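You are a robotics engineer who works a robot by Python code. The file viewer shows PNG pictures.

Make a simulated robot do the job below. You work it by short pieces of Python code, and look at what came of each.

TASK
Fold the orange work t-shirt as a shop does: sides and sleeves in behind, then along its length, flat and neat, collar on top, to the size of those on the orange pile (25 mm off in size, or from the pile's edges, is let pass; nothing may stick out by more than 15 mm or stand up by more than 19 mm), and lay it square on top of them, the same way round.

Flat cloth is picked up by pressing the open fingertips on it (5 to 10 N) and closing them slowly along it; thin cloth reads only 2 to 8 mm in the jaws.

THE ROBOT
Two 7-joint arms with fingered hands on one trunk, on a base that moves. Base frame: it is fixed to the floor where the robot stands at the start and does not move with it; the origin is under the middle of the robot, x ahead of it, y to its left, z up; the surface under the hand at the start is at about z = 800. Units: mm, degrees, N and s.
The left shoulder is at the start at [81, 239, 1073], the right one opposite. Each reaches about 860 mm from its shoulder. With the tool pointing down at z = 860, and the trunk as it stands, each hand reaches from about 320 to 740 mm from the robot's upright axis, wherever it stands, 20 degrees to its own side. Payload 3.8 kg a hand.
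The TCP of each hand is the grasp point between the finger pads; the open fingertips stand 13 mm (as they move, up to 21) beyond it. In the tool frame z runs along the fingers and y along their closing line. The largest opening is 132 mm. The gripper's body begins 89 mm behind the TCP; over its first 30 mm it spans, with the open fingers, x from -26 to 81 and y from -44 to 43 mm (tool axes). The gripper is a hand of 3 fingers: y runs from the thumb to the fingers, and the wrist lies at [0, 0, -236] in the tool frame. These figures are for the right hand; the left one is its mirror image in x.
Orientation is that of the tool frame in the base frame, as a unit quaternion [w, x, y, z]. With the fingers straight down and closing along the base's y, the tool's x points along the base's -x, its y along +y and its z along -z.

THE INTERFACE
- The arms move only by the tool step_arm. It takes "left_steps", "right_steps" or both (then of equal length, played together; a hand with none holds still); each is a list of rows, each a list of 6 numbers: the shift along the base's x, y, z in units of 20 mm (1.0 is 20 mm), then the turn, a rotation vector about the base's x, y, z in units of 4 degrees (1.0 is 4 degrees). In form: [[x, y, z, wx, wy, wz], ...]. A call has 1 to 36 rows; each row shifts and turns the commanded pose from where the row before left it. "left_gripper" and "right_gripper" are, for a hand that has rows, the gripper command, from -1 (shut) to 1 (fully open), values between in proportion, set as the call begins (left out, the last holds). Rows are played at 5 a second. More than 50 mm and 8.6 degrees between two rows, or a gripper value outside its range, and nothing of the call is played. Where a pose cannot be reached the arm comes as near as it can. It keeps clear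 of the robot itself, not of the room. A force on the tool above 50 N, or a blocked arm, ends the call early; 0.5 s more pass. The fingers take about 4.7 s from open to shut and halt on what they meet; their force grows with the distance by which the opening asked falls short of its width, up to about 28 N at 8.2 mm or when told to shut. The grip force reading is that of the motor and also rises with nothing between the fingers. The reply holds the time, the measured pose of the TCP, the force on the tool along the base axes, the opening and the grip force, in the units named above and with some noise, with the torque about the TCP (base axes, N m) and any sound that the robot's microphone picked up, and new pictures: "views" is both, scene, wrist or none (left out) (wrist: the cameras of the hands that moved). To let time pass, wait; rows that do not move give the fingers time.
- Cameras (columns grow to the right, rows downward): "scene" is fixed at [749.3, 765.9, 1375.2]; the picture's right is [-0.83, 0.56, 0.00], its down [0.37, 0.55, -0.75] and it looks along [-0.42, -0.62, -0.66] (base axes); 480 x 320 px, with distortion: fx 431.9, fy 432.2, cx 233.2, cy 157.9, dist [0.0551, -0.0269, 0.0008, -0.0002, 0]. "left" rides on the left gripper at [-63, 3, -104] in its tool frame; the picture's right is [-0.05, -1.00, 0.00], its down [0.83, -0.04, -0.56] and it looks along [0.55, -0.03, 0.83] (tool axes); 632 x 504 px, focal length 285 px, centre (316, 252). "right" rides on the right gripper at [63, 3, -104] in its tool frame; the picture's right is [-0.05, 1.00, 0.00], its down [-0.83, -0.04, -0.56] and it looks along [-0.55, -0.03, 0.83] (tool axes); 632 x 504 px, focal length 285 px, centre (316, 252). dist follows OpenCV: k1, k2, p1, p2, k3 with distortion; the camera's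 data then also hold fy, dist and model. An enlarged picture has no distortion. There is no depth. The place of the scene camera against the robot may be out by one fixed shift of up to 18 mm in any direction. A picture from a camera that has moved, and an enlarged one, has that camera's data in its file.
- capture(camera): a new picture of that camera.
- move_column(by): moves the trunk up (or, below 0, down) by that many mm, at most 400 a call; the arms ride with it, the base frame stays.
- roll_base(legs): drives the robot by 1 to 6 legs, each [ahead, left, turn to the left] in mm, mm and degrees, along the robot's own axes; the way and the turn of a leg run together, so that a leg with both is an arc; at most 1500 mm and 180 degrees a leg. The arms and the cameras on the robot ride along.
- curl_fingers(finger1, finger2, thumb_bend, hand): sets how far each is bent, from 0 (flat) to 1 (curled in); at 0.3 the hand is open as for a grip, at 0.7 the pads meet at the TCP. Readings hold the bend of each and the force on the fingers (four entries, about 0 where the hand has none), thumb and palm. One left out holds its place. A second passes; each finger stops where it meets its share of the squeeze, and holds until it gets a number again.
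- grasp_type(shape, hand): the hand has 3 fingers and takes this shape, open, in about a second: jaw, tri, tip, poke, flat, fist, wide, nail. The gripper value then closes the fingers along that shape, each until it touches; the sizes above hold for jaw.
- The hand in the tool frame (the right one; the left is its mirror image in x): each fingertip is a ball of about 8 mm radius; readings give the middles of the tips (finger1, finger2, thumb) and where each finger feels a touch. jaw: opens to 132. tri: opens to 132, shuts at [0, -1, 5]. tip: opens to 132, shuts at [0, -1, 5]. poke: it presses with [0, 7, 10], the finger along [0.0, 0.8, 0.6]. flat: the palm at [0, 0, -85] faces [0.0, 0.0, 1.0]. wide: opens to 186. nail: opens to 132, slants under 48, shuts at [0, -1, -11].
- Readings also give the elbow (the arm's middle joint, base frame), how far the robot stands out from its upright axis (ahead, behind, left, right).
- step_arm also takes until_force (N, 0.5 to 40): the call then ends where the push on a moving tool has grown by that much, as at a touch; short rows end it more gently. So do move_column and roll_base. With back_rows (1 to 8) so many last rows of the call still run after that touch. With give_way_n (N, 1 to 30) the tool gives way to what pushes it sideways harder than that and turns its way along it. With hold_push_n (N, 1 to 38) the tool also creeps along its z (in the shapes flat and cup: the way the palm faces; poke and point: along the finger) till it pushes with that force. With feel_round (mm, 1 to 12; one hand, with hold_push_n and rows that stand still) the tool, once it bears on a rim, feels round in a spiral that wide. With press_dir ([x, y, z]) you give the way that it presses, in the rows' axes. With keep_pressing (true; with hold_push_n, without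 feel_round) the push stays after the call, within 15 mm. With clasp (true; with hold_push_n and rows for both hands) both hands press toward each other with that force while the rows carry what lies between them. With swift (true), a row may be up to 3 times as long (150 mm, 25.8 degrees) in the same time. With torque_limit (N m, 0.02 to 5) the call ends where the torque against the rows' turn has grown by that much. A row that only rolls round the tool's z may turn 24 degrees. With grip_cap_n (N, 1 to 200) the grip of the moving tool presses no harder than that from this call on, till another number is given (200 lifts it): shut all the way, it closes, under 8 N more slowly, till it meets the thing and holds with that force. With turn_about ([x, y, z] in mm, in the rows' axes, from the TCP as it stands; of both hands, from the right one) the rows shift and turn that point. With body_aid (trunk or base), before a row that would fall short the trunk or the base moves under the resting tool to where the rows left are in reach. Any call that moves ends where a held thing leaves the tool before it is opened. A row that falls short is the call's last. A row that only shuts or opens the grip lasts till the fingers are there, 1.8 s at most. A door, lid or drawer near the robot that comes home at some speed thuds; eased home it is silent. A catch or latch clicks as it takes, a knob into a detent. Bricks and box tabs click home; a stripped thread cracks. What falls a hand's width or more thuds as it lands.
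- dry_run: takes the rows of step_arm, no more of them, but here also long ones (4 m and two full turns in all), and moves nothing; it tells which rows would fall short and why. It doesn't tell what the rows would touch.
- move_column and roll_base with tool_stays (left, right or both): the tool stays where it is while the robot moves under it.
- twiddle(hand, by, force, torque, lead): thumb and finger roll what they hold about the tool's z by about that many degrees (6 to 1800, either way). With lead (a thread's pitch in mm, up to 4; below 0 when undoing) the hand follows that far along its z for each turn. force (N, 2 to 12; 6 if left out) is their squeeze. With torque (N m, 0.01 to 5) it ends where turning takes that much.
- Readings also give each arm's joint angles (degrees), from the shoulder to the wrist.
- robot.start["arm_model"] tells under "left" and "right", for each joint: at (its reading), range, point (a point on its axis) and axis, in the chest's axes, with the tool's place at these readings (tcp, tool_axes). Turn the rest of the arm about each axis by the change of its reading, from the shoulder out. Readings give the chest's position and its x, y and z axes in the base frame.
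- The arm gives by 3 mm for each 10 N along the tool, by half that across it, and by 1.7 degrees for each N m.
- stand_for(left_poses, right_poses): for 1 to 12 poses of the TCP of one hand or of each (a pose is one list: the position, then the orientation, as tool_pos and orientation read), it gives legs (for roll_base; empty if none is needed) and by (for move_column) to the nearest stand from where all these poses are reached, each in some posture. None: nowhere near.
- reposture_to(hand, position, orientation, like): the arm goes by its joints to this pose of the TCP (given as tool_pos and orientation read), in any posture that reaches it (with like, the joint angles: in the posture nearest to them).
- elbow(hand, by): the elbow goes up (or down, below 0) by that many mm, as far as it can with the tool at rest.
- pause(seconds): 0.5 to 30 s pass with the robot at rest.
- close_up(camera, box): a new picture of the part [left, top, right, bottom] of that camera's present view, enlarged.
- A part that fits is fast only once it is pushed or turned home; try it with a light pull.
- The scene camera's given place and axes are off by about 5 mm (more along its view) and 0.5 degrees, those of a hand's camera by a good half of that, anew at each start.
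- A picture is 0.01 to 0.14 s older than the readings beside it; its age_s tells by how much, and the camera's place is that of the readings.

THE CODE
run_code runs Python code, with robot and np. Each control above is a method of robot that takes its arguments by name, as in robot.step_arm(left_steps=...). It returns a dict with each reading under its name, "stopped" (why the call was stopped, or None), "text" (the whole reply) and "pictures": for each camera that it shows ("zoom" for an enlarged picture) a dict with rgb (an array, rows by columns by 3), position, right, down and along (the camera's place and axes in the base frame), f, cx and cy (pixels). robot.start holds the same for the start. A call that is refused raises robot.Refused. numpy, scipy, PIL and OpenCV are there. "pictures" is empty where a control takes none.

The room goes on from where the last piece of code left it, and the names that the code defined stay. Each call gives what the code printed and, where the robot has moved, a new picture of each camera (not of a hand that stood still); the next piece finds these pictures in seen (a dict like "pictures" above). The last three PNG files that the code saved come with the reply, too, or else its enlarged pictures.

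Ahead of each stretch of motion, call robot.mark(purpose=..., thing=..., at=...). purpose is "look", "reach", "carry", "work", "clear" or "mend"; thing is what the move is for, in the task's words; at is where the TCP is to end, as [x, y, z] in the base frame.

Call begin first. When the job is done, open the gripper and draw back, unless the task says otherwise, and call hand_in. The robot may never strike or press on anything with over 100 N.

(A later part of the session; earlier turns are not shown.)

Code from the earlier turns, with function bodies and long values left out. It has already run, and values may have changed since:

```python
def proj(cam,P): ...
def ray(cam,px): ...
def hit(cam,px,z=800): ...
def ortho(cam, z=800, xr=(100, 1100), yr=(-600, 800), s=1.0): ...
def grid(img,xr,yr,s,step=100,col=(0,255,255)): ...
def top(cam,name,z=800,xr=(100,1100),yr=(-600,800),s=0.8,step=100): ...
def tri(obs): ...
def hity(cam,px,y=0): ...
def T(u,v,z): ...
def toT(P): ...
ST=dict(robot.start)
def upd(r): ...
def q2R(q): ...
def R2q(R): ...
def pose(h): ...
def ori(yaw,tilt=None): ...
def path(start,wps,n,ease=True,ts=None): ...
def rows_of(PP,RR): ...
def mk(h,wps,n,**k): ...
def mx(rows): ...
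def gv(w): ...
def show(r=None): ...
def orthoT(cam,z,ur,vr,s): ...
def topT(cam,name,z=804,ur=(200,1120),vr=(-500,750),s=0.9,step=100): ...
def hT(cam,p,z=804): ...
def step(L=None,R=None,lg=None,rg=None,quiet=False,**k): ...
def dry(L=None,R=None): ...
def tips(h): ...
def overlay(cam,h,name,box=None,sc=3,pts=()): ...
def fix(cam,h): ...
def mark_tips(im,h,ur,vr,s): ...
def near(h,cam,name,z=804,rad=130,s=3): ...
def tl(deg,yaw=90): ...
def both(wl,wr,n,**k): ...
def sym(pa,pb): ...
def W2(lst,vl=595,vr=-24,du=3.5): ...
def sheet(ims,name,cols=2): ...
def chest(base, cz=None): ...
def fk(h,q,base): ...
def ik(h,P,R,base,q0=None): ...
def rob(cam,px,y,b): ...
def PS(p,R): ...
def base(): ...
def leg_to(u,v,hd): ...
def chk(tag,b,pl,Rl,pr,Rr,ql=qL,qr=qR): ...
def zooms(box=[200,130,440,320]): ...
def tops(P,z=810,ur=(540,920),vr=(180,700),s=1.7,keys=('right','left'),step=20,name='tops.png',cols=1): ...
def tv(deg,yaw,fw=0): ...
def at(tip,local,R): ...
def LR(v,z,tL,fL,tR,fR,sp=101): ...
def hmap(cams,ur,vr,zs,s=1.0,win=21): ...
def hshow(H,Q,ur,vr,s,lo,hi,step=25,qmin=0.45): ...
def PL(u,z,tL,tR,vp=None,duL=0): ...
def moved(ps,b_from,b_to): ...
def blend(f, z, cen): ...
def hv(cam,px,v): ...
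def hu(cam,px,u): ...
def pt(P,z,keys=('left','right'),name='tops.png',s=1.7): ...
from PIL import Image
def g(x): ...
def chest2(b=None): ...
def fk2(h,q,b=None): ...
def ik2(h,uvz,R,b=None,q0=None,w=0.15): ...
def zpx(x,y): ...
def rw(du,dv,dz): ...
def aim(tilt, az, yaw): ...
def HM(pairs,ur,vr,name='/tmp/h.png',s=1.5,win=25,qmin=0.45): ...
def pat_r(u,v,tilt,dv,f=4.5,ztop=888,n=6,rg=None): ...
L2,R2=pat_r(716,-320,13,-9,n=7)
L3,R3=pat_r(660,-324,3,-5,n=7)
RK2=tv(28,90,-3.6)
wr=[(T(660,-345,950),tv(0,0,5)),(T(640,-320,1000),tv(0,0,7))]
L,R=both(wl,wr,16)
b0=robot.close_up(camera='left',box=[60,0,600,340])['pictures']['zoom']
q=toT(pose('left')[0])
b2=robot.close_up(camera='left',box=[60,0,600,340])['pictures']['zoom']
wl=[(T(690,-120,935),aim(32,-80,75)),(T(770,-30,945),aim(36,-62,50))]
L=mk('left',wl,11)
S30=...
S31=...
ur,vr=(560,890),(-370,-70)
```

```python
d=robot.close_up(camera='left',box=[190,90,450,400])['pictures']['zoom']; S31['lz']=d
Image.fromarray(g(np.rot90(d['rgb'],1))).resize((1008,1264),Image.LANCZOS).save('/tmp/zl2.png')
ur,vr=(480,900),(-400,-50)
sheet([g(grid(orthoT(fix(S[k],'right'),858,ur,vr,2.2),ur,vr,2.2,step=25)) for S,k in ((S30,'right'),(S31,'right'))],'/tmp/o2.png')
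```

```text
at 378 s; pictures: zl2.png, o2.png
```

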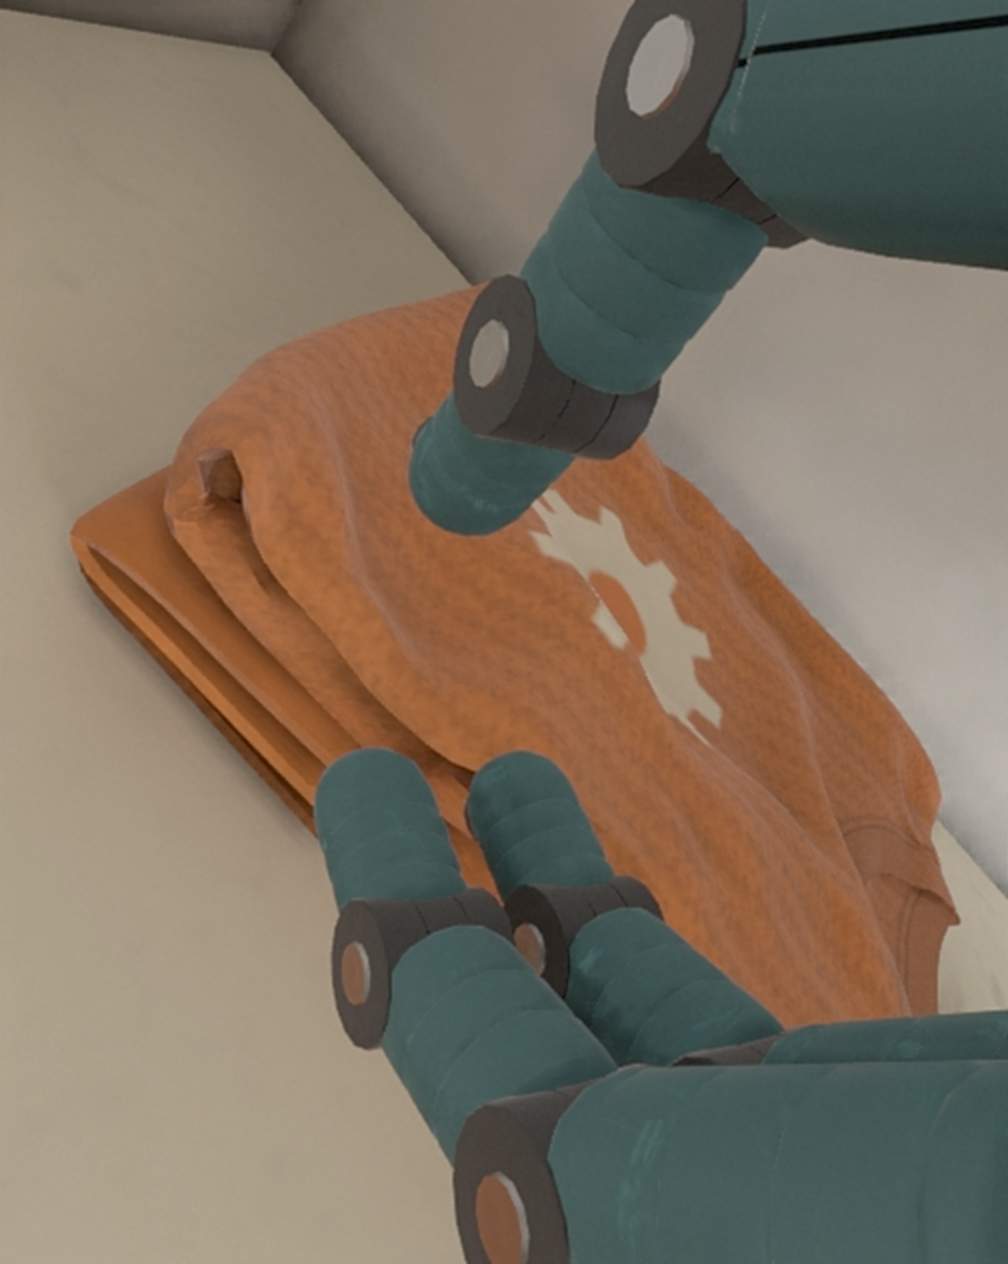

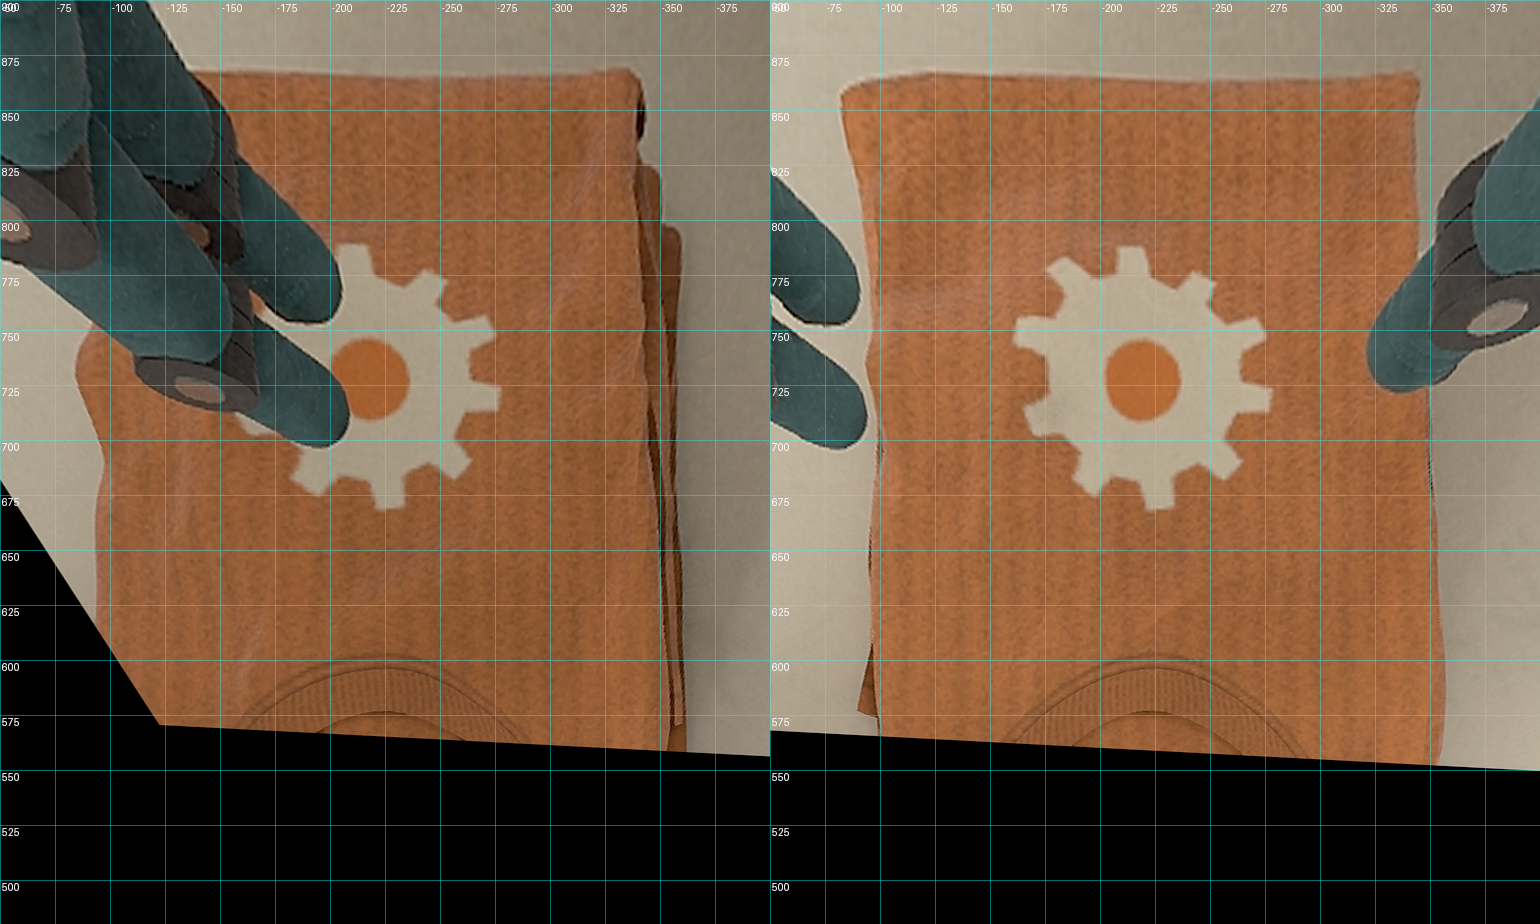

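```python
def loc_tips(w): return np.array([[-12,w/2+8,6],[12,w/2+8,6],[0,-w/2-9,4.5]],float)
def pat_l(u,v,Rr_,w,idx,dv=0,du=0,f=6,n=6,ztop=892,up=28,via=None):
    mid=np.mean([toT(Rr_.apply(x)) for x in loc_tips(w)[idx]],0)
    P0=np.array([u,v,ztop])-mid
    robot.mark(purpose='work',thing='left side of the orange t-shirt',at=[float(x) for x in T(P0[0]+du,P0[1]+dv,P0[2]-30)])
    L=mk('left',(via or [])+[(T(*P0),Rr_)],n)
    d=dry(L+[rw(0,0,-35)],None)
    if 'every row' not in d: print(d); return
    step(L,None,lg=w,quiet=True)
    step([rw(0,0,-4.8)]*11,None,until_force=f,quiet=True)
    print('touch',[toT(t).round(1) for t in tips('left')],ST['left_force'])
    if dv or du: step([rw(0,0,0)]+[rw(du/3,dv/3,0)]*3,None,hold_push_n=f-1,press_dir=[0,0,-1],quiet=True)
    q=toT(pose('left')[0])
    step(mk('left',[(T(q[0],q[1],q[2]+up),Rr_)],4),None,quiet=True)
RC=aim(36,-62,28)
print([toT(RC.apply(x)).round(1) for x in loc_tips(8)], ik2('left',(845,-125,872),RC))
rb=robot.close_up(camera='right',box=[280,120,470,330])['pictures']['zoom']
pat_l(842,-115,RC,8,[0,1],n=9,f=5)
ra=robot.close_up(camera='right',box=[280,120,470,330])['pictures']['zoom']
sheet([g(np.rot90(z['rgb'],2)) for z in (rb,ra)],'/tmp/p3.png')
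```

```text
[array([  7.7,  11.1, -11.9]), array([-13.5,  -0.2, -11.9]), array([  6.2, -11.6,   4. ])] (0.0, array([106.,  33., -62.,  43., -95.,  57., -13.]), array([ 571.,  212., 1056.]), array([ 780.,   -2., 1063.]))
touch [array([ 852.9, -109. ,  860.6]), array([ 831.3, -121.7,  862.3]), array([ 850.2, -132.3,  876.6])] [1.2, -0.2, 5.4]
at 385 s; pictures: scene, left, p3.png
```

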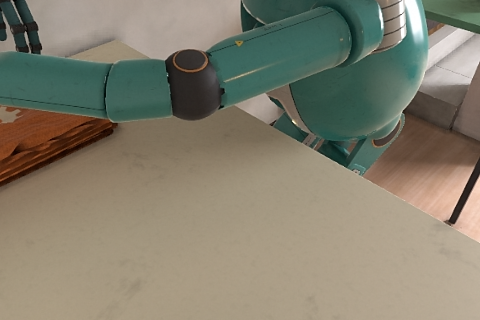

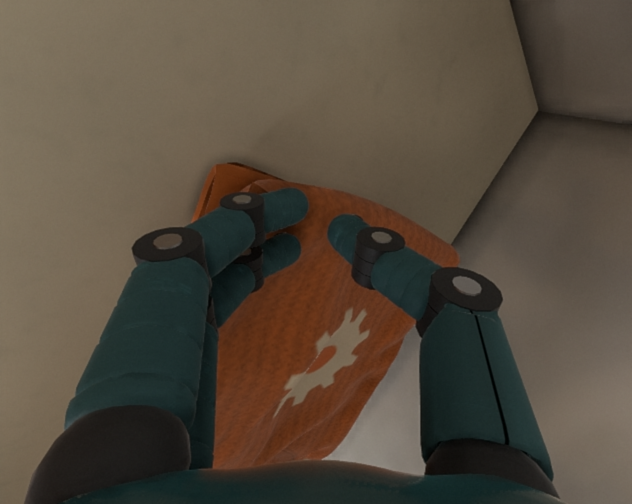

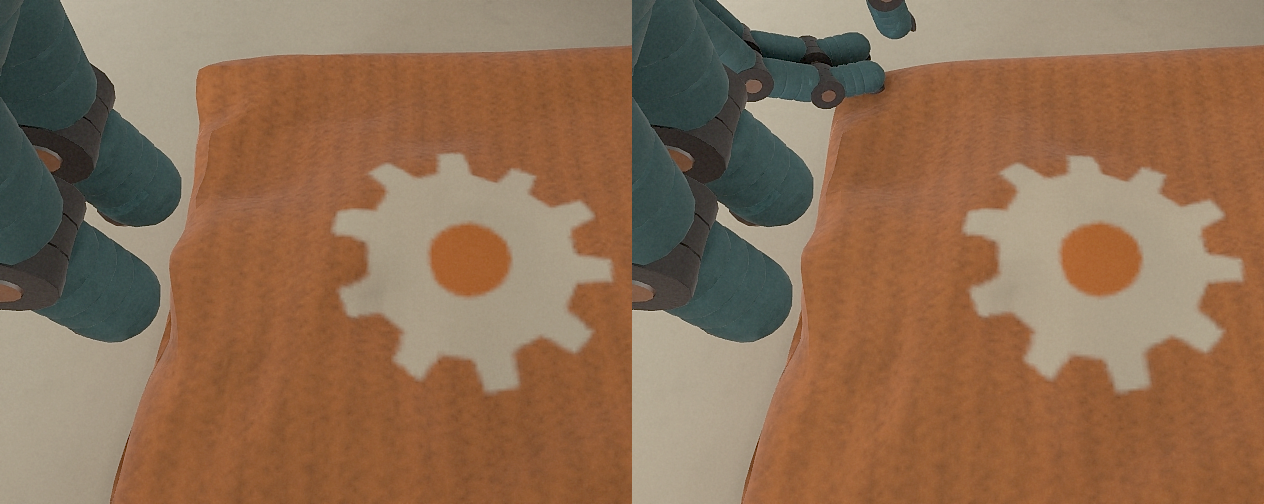

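```python
RK4=tv(27,90,-4.8)
print([toT(RK4.apply(x)).round(1) for x in loc_tips(56)])
pics=[robot.close_up(camera='right',box=[280,60,490,330])['pictures']['zoom']]
pat_l(708,-170,RK4,56,[0,2],n=13,f=8,via=[(T(780,-145,915),aim(31,-76,60))])
pics.append(robot.close_up(camera='right',box=[280,60,490,330])['pictures']['zoom'])
pat_l(696,-143,RK4,56,[0,2],n=4,f=8)
pics.append(robot.close_up(camera='right',box=[280,60,490,330])['pictures']['zoom'])
pat_l(696,-115,RK4,56,[0,2],n=4,f=8)
pics.append(robot.close_up(camera='right',box=[280,60,490,330])['pictures']['zoom'])
sheet([g(np.rot90(z['rgb'],2)) for z in pics],'/tmp/p4.png')
```

```text
[array([-36.6,   8.7,  -7.9]), array([-36.1, -12.7,   3. ]), array([36.5, -2.8, -7. ])]
touch [array([ 671.7, -164.5,  864.6]), array([ 672.2, -185.4,  876.2]), array([ 745.3, -175.1,  864.9])] [0.7, -0.1, 4.7]
touch [array([ 659.8, -138. ,  862.9]), array([ 660.4, -158.7,  874.8]), array([ 733.5, -148.1,  863.8])] [0.9, -0.3, 4.5]
touch [array([ 659.2, -110.4,  857.8]), array([ 659.4, -131.5,  870.5]), array([ 732.6, -121.4,  859.5])] [0.7, -0.4, 4.5]
at 401 s; pictures: scene, left, p4.png
```

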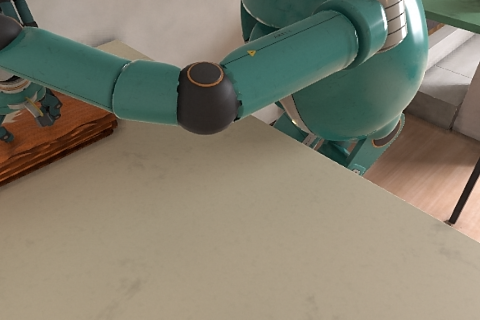

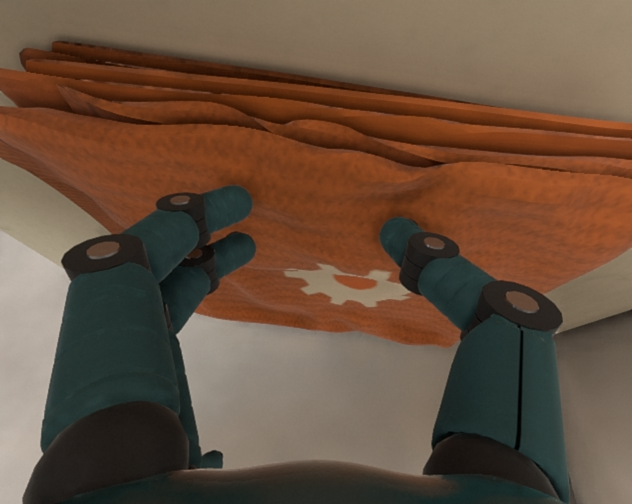

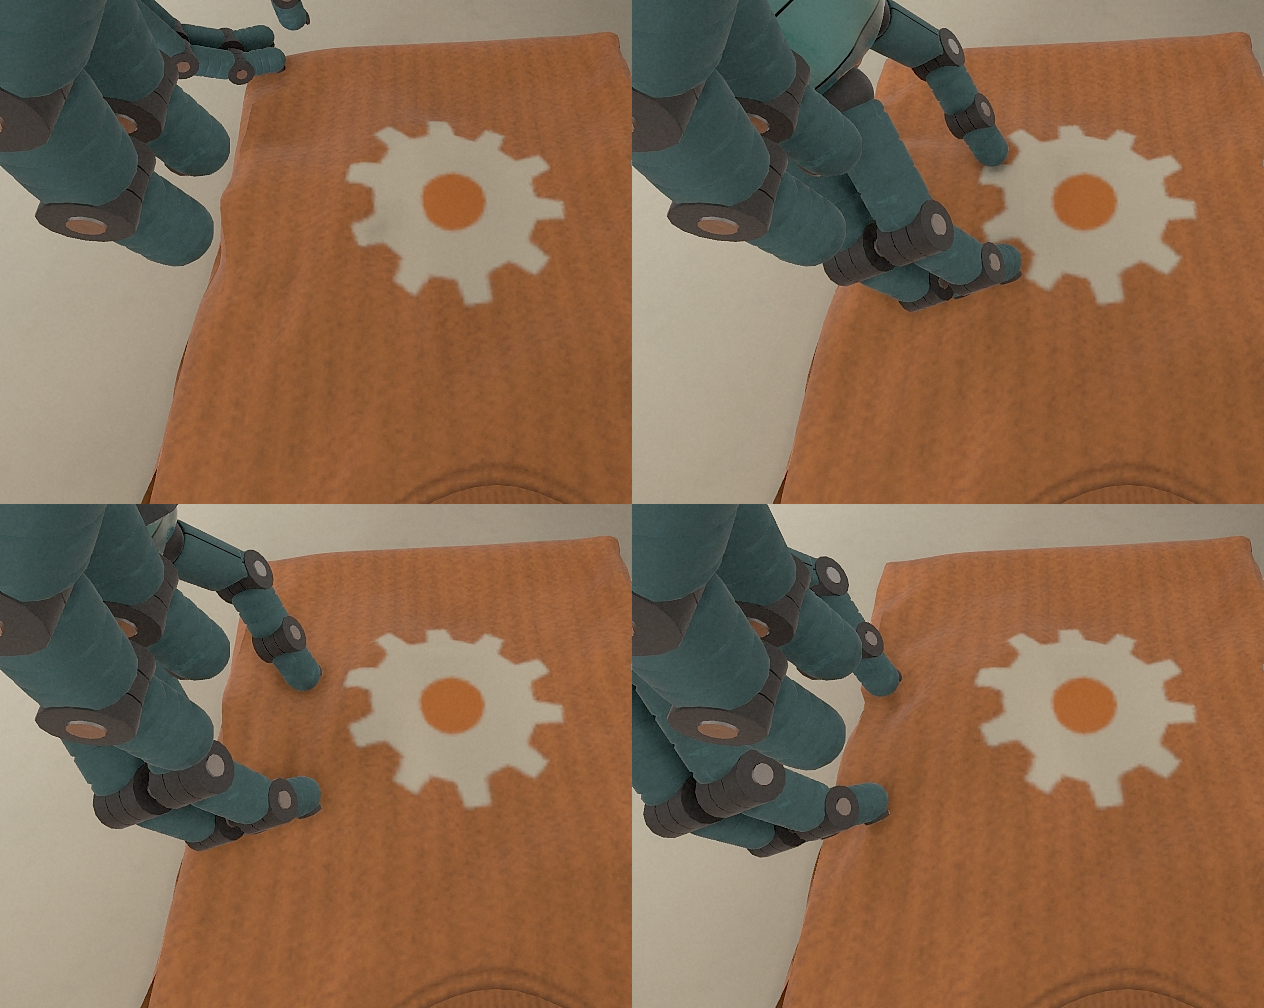

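```python
robot.mark(purpose='clear',thing='orange t-shirt',at=[float(x) for x in T(680,80,950)])
RK5=tv(35,90,0)
step(mk('left',[(T(692,-90,920),RK4),(T(680,80,950),RK5)],13),None,lg=100,quiet=True)
S32={'rz':robot.close_up(camera='right',box=[190,0,520,330])['pictures']['zoom'],'right':robot.capture(camera='right')['pictures']['right'],
     'lz':robot.close_up(camera='left',box=[160,130,480,330])['pictures']['zoom']}
robot.mark(purpose='look',thing='orange t-shirt on the pile',at=[float(x) for x in T(625,-115,1000)])
step(None,mk('right',[(T(625,-115,1000),tv(0,0,7))],8),quiet=True); print(toT(ST['right_elbow']))
S33={'rz':robot.close_up(camera='right',box=[60,0,390,330])['pictures']['zoom'],'right':robot.capture(camera='right')['pictures']['right']}
ur,vr=(560,890),(-300,-60)
zs=np.arange(836,896,1.0)
H,Q=hmap([fix(S32['rz'],'right'),fix(S33['rz'],'right')],ur,vr,zs,s=2.5,win=35)
Image.fromarray(hshow(H,Q,ur,vr,2.5,845,890,step=15,qmin=0.4)).save('/tmp/h2.png')
Image.fromarray(g(np.rot90(S32['lz']['rgb'],2))).resize((1264,1008),Image.LANCZOS).save('/tmp/zl3.png')
```

```text
[ 386.56782159 -306.77933325 1145.        ]
at 406 s; pictures: scene, right, left, h2.png, zl3.png
```

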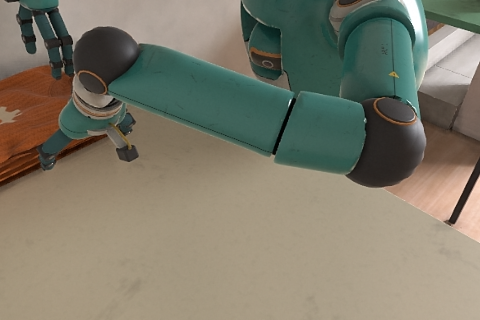

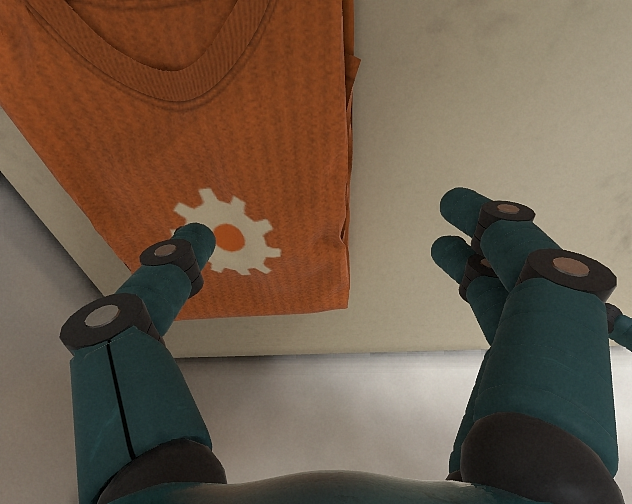

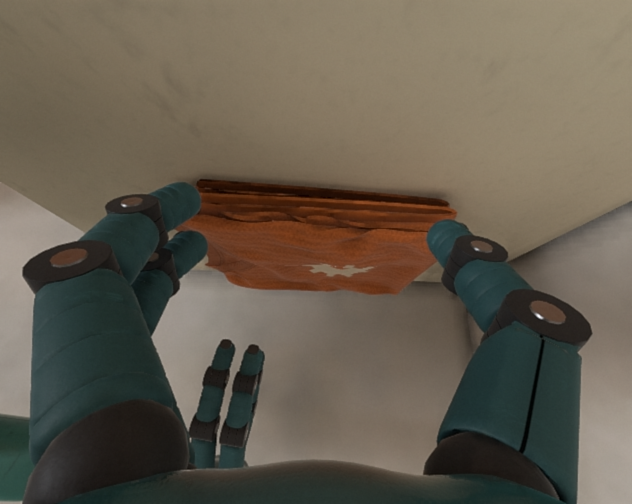

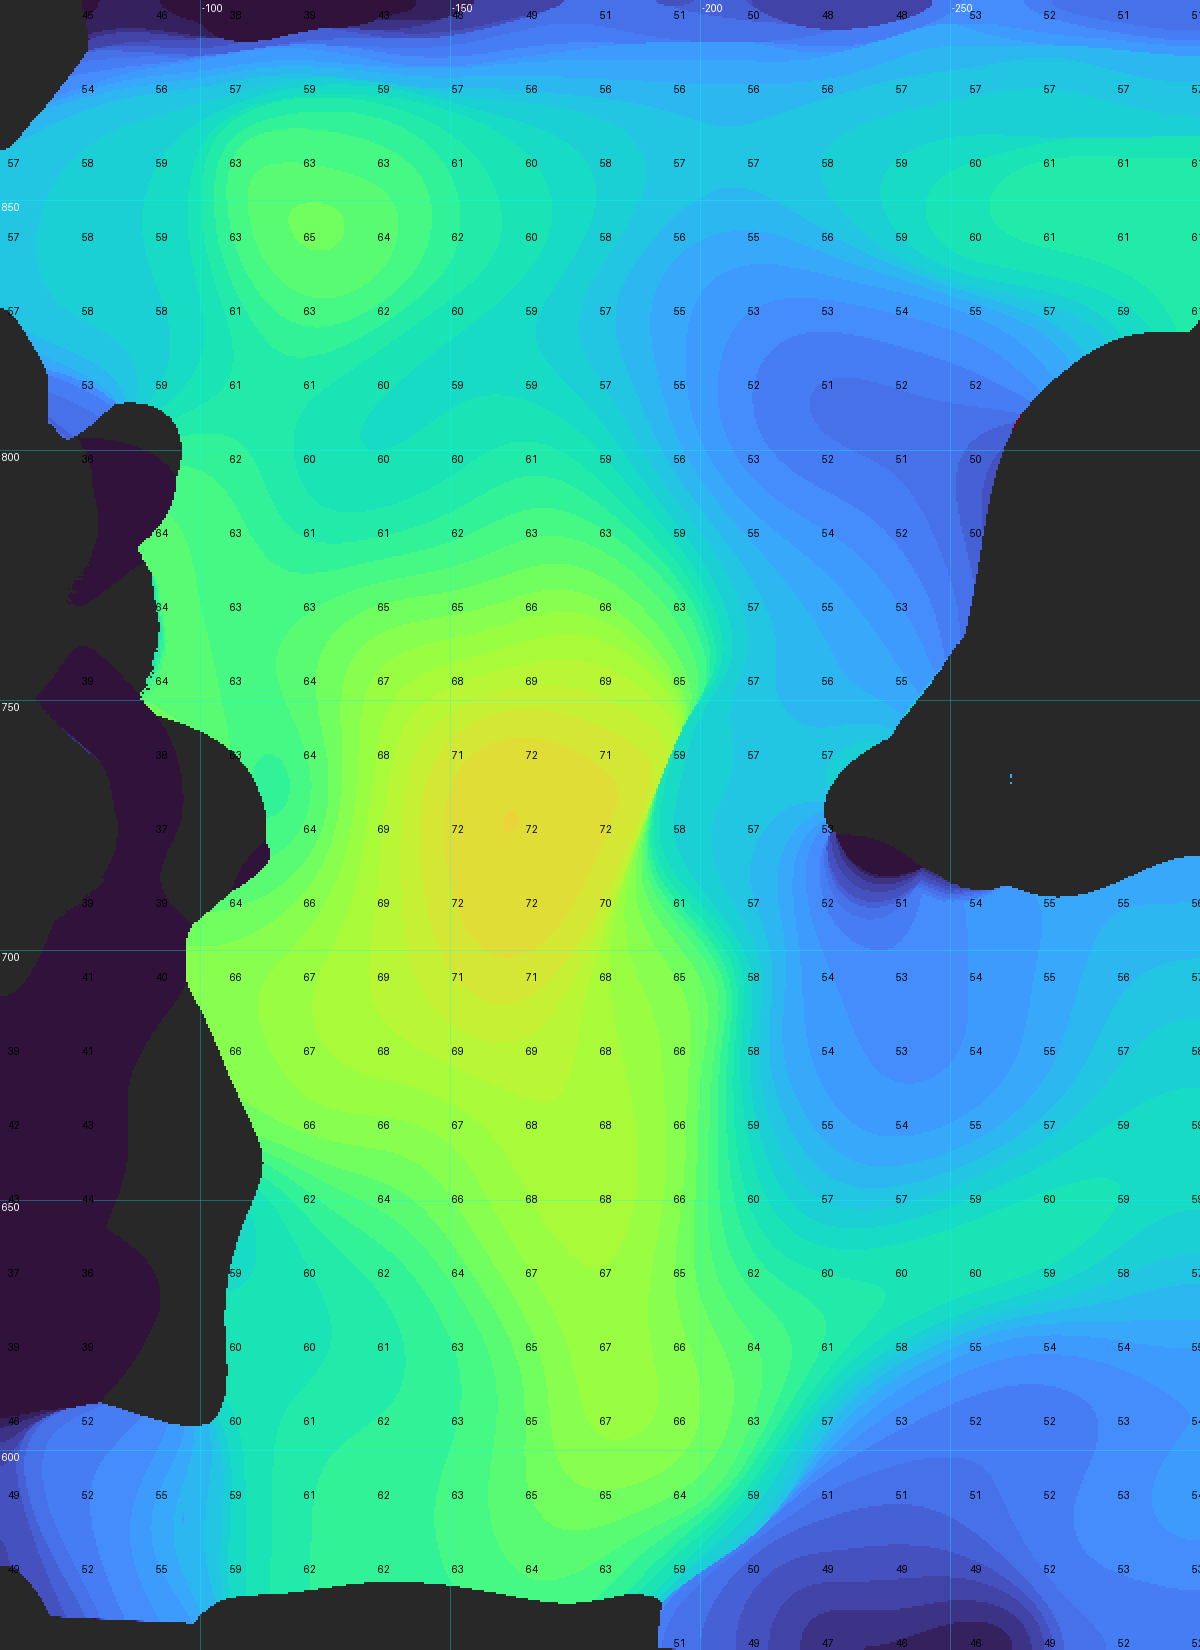

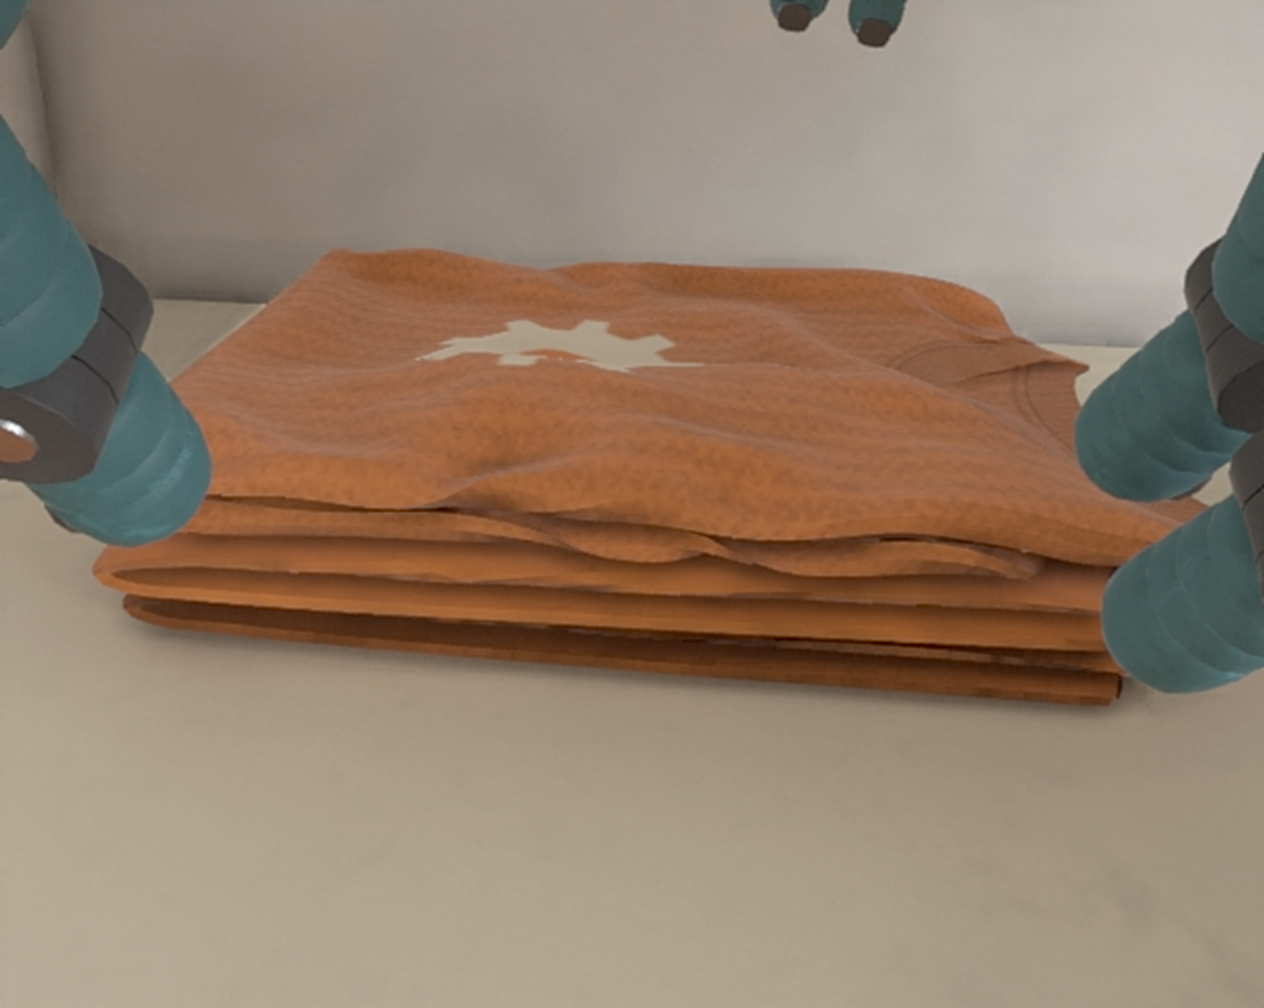

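```python
lz=robot.close_up(camera='left',box=[270,170,400,300])['pictures']['zoom']
Image.fromarray(g(np.rot90(lz['rgb'],2))).resize((1264,1008),Image.LANCZOS).save('/tmp/zl4.png')
ur,vr=(660,800),(-290,-70)
sheet([g(grid(orthoT(fix(S['rz'],'right'),z,ur,vr,4),ur,vr,4,step=10)) for S,z in ((S32,870),(S33,870),(S33,839))],'/tmp/o4.png')
print(toT(lz['position']),toT(S32['rz']['position']),toT(S33['rz']['position']))
```

```text
[677.31133944 190.71861331 999.3       ] [ 564.91170222 -201.71382872 1096.5       ] [ 549.55729311 -111.29457125 1096.8       ]
at 406 s; pictures: zl4.png, o4.png
```

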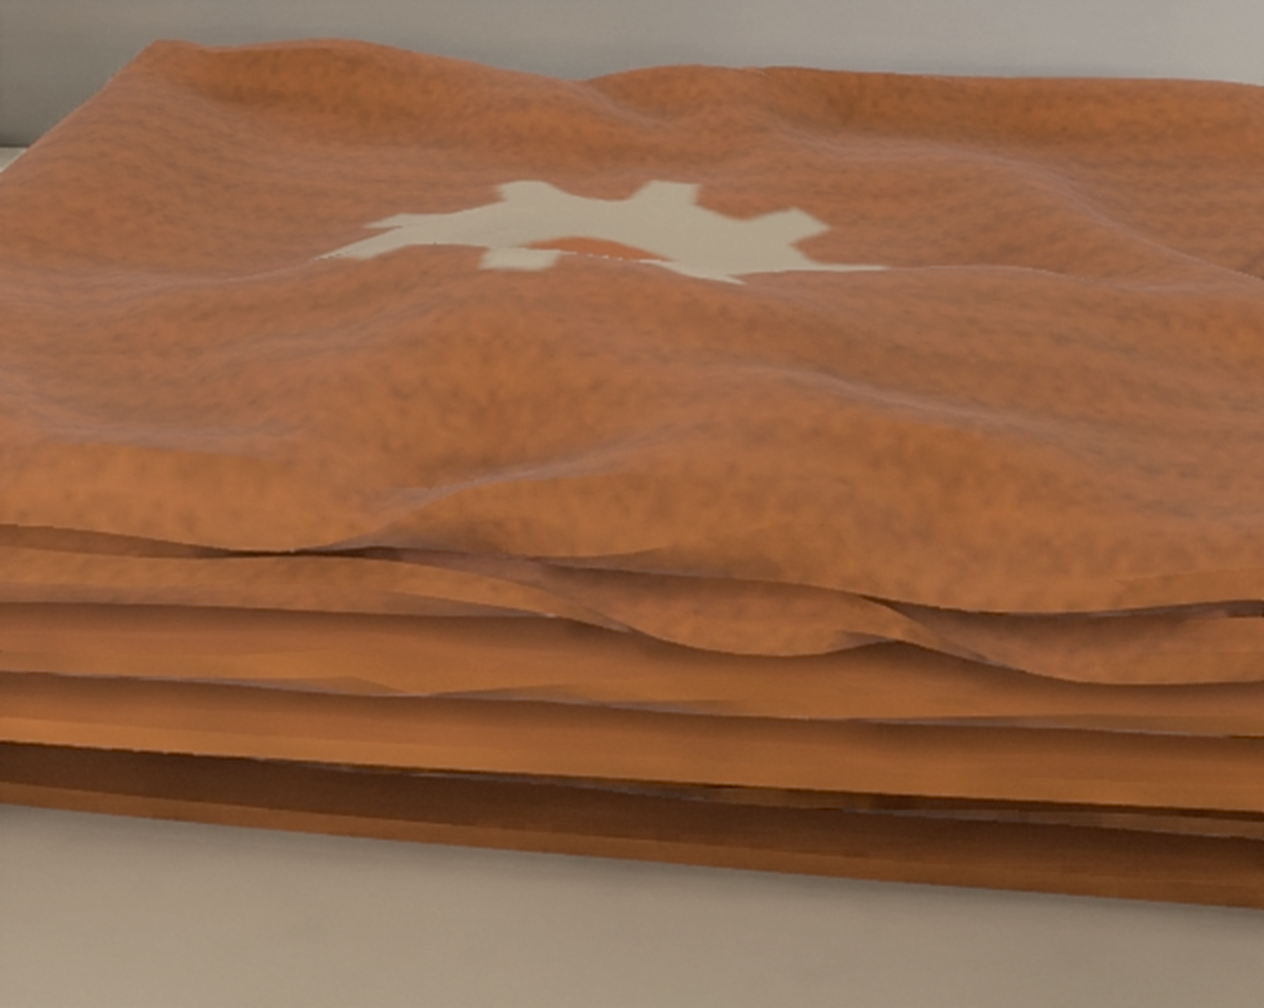

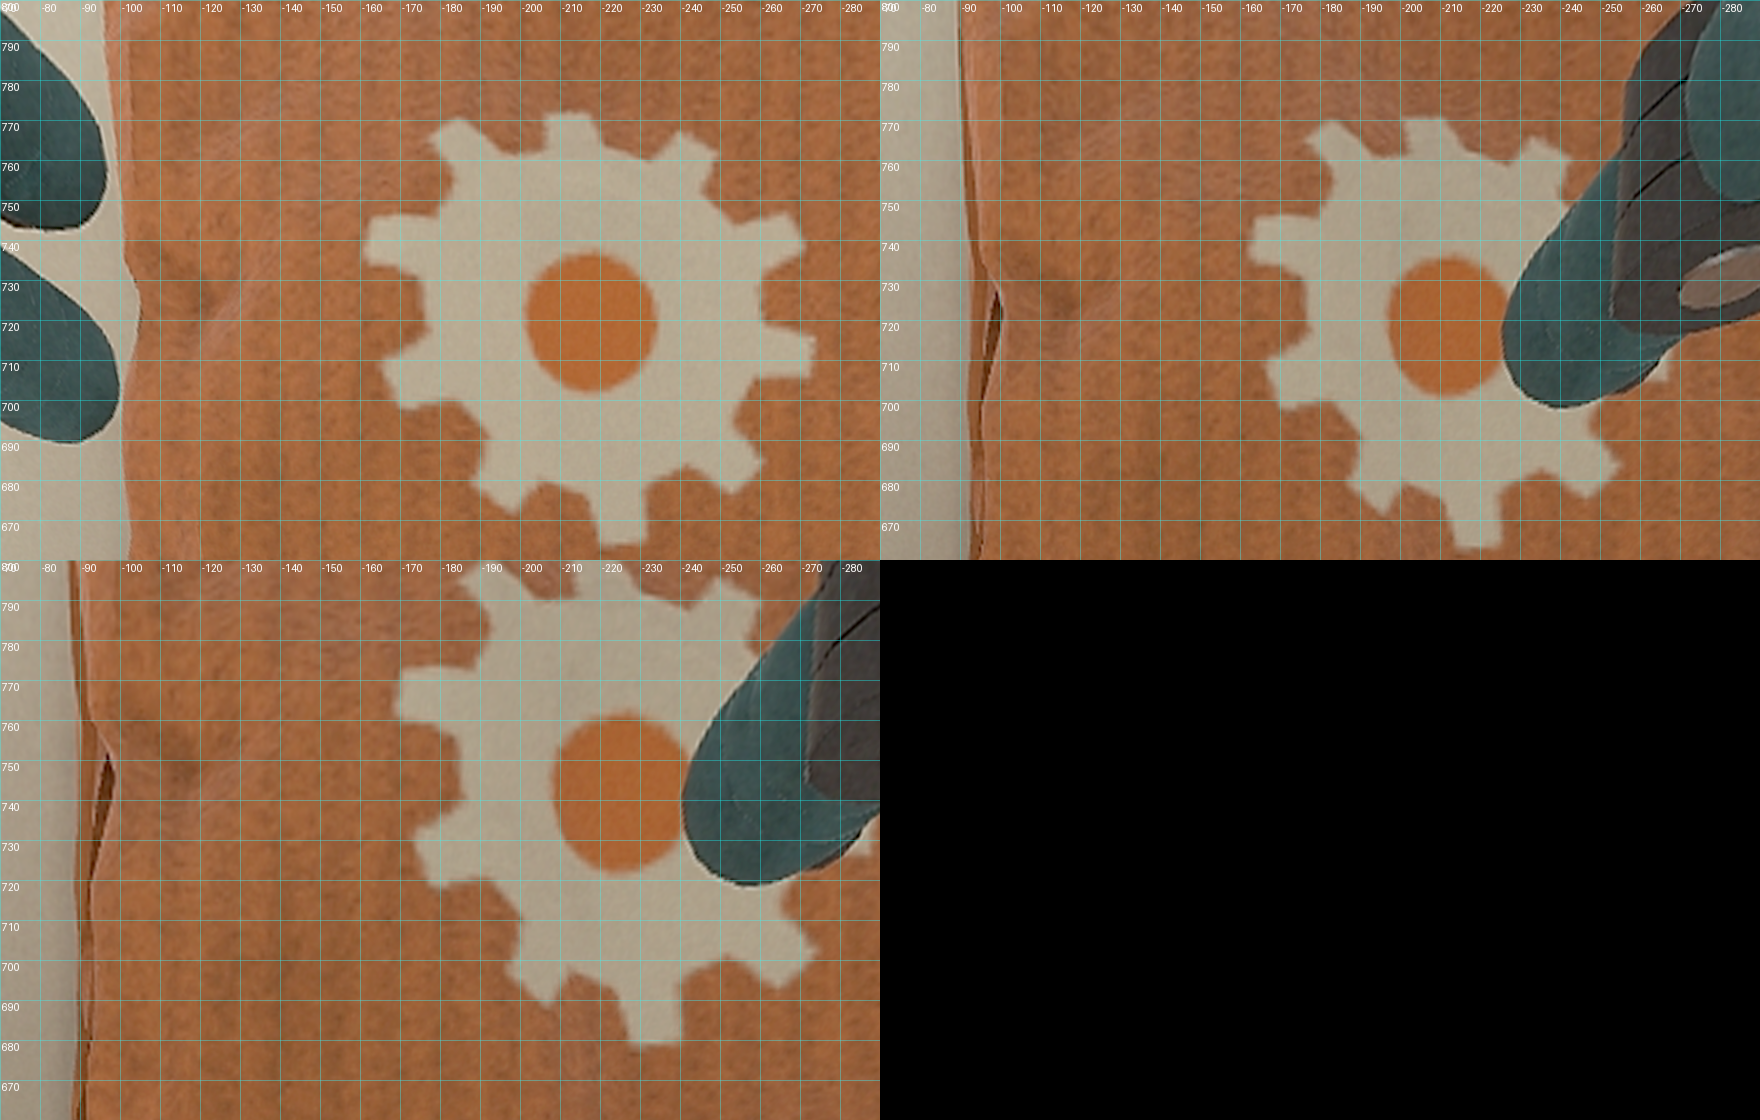

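```python
def atv(cam,px,v):
    o=toT(cam['position']); p=toT(np.array(cam['position'])+100*np.array(ray(cam,px))); d=p-o
    return (o+d*(v-o[1])/d[1]).round(1)
for nm,px,v in [('tooth',(520,268),-162),('hump sil',(620,257),-175),('near tooth',(700,276),-168),('pile top',(620,676),-93),('pile edge',(620,700),-89),('pile bottom',(620,858),-90),('right tooth',(670,182),-275),('right ridge',(330,40),-330),('far corner',(157,42),-338),('right mid',(900,74),-335),('ridge near',(1020,268),-190)]:
    print(nm,atv(lz,zpx(*px),v))
```

```text
tooth [ 731.9 -162.   879.7]
hump sil [ 716.3 -175.   878.1]
near tooth [ 701.8 -168.   877.5]
pile top [707.5 -93.  841. ]
pile edge [707.1 -89.  839.3]
pile bottom [707.1 -90.  811.9]
right tooth [ 716.  -275.   862.6]
right ridge [ 803.  -330.   878.8]
far corner [ 847.8 -338.   874.9]
right mid [ 665.5 -335.   874.3]
ridge near [ 645.5 -190.   873.9]
at 406 s; pictures: none, as the robot has not moved
```

```python
Lb=robot.close_up(camera='left',box=[240,200,420,310])['pictures']['zoom']
RH=tv(0,0,9)
robot.mark(purpose='work',thing='hump on the orange t-shirt',at=[float(x) for x in T(722,-170,866)])
R=mk('right',[(T(690,-150,945),RH),(T(722,-172,897),RH)],16); print(dry(None,R+[rw(0,0,-35)]))
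step(None,R,rg=10,quiet=True)
step(None,[rw(0,0,-4.8)]*9,until_force=8,quiet=True)
print([toT(t).round(1) for t in tips('right')],ST['right_force'])
step(None,[rw(0,0,0)]*2+[rw(0,2,0)]*3+[rw(0,0,0)],hold_push_n=11,press_dir=[0,0,-1],quiet=True)
print([toT(t).round(1) for t in tips('right')],ST['right_force'])
q=toT(pose('right')[0])
step(None,mk('right',[(T(q[0],q[1],q[2]+30),RH),(T(760,-260,925),tv(0,0,20))],10),rg=40,quiet=True)
La=robot.close_up(camera='left',box=[240,200,420,310])['pictures']['zoom']
sheet([g(np.rot90(z['rgb'],2)) for z in (Lb,La)],'/tmp/p5.png')
```

```text
every row is in reach
[array([ 711.8, -158.8,  861.4]), array([ 735.2, -158.6,  864.2]), array([ 723.7, -184.8,  863.5])] [-0.6, 0.0, 4.1]
[array([ 711.5, -156.9,  859.5]), array([ 734.2, -154.6,  862.5]), array([ 721.8, -183.1,  861.6])] [0.0, -4.3, 10.1]
at 417 s; pictures: scene, right, p5.png
```

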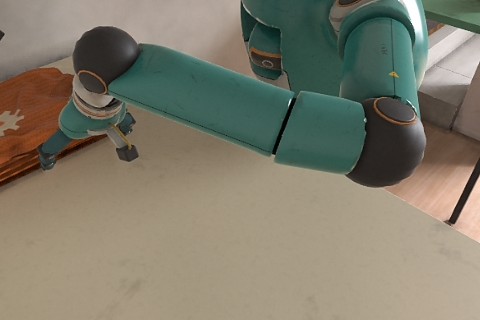

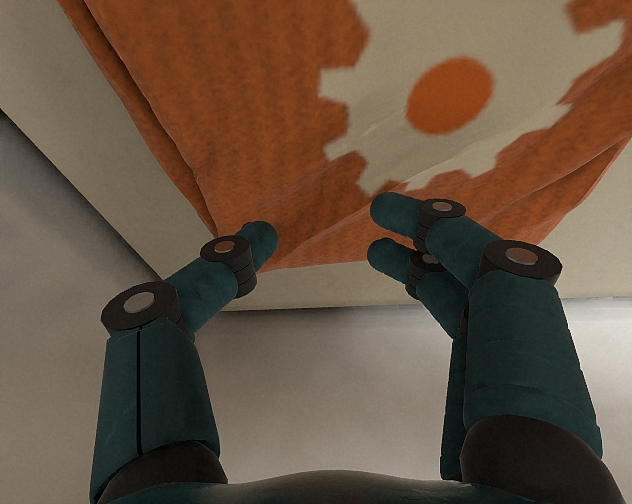

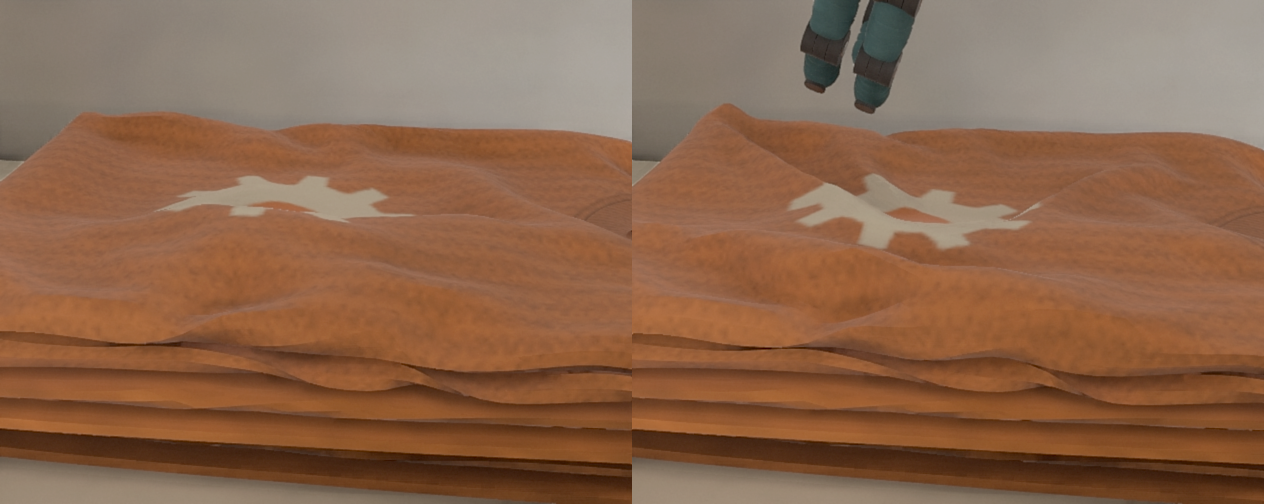

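```python
def press_r(u,v,tilt,f=9,n=8,yaw=0):
    Rr_=tv(0,yaw,tilt); P0=np.array([u,v,893.])-toT(Rr_.apply([12,28,6]))
    robot.mark(purpose='work',thing='far right corner of the orange t-shirt',at=[float(x) for x in T(P0[0],P0[1],P0[2]-35)])
    R=mk('right',[(T(*P0),Rr_)],n); d=dry(None,R+[rw(0,0,-38)])
    if 'every row' not in d: print(d); return
    step(None,R,quiet=True)
    step(None,[rw(0,0,-4.8)]*10,until_force=7,quiet=True)
    step(None,[rw(0,0,0)]*3,hold_push_n=f,press_dir=[0,0,-1],quiet=True)
    print([toT(t).round(1) for t in tips('right')],ST['right_force'],toT(ST['right_elbow']).round())
    q=toT(pose('right')[0])
    step(None,mk('right',[(T(q[0],q[1],q[2]+36),Rr_)],5),quiet=True)
    return robot.close_up(camera='left',box=[240,200,420,310])['pictures']['zoom']
La2=press_r(832,-322,39,n=11)
sheet([g(np.rot90(z['rgb'],2)) for z in (La,La2)],'/tmp/p6.png')
```

```text
[array([ 831.5, -321. ,  856.2]), array([ 849.2, -321.9,  872.7]), array([ 840.7, -378.4,  865.3])] [0.2, 0.3, 7.0] [ 394. -298. 1052.]
at 424 s; pictures: scene, right, p6.png
```

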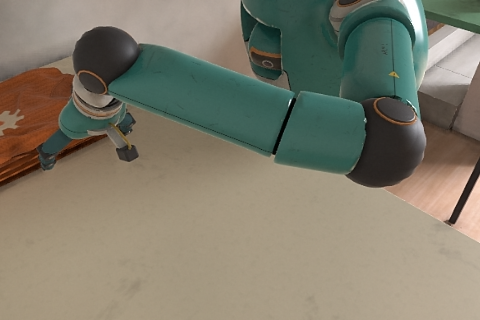

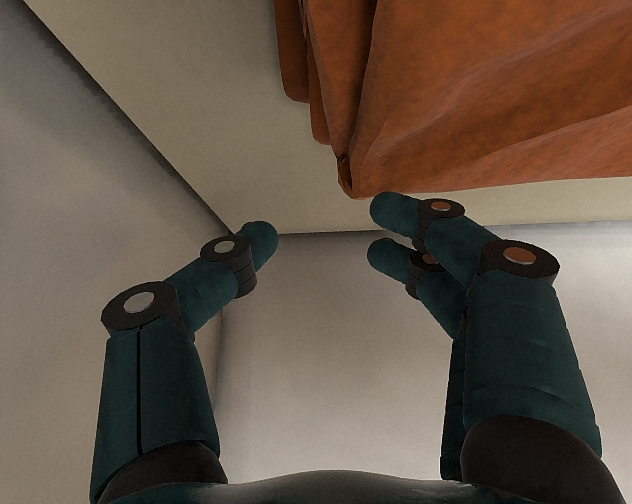

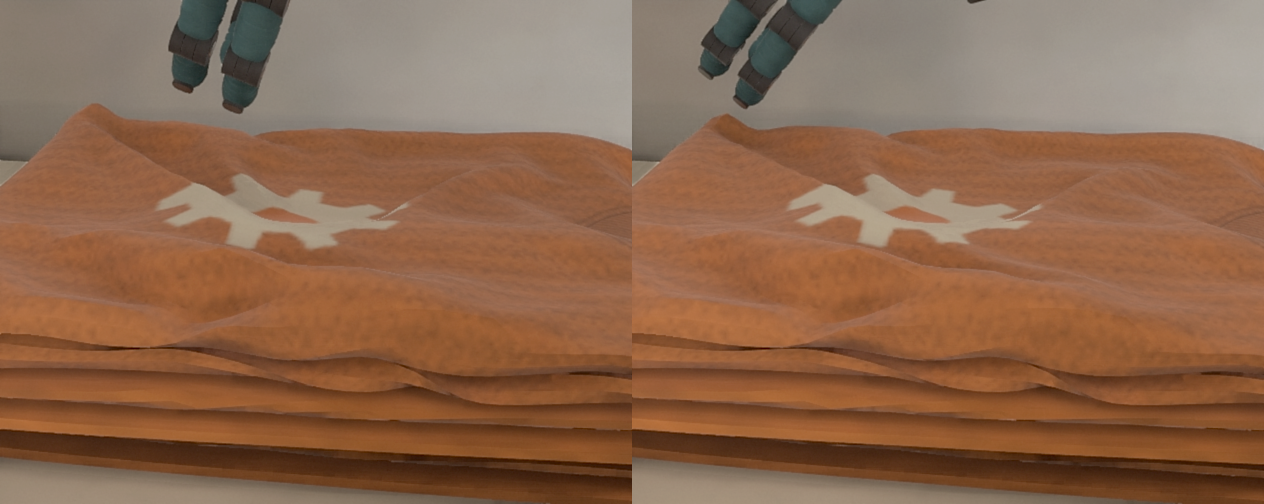

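```python
robot.mark(purpose='clear',thing='orange t-shirt',at=[float(x) for x in T(680,-335,1000)])
R=mk('right',[(T(770,-345,950),tv(0,0,26)),(T(680,-335,1000),tv(0,0,9))],13); print(dry(None,R))
step(None,R,rg=100,quiet=True); print(toT(ST['right_elbow']))
S34={'rz':robot.close_up(camera='right',box=[240,0,632,315])['pictures']['zoom'],'right':robot.capture(camera='right')['pictures']['right']}
e=robot.close_up(camera='right',box=[240,90,400,310])['pictures']['zoom']
ur,vr=(600,890),(-380,-260)
sheet([g(grid(orthoT(fix(e,'right'),z,ur,vr,4),ur,vr,4,step=10)) for z in (839,850,865)],'/tmp/o5.png',cols=3)
print(toT(e['position']))
```

```text
every row is in reach
[ 359.69696314 -349.41965415 1136.8       ]
[ 601.29018374 -331.08483042 1093.3       ]
at 427 s; pictures: scene, right, o5.png
```

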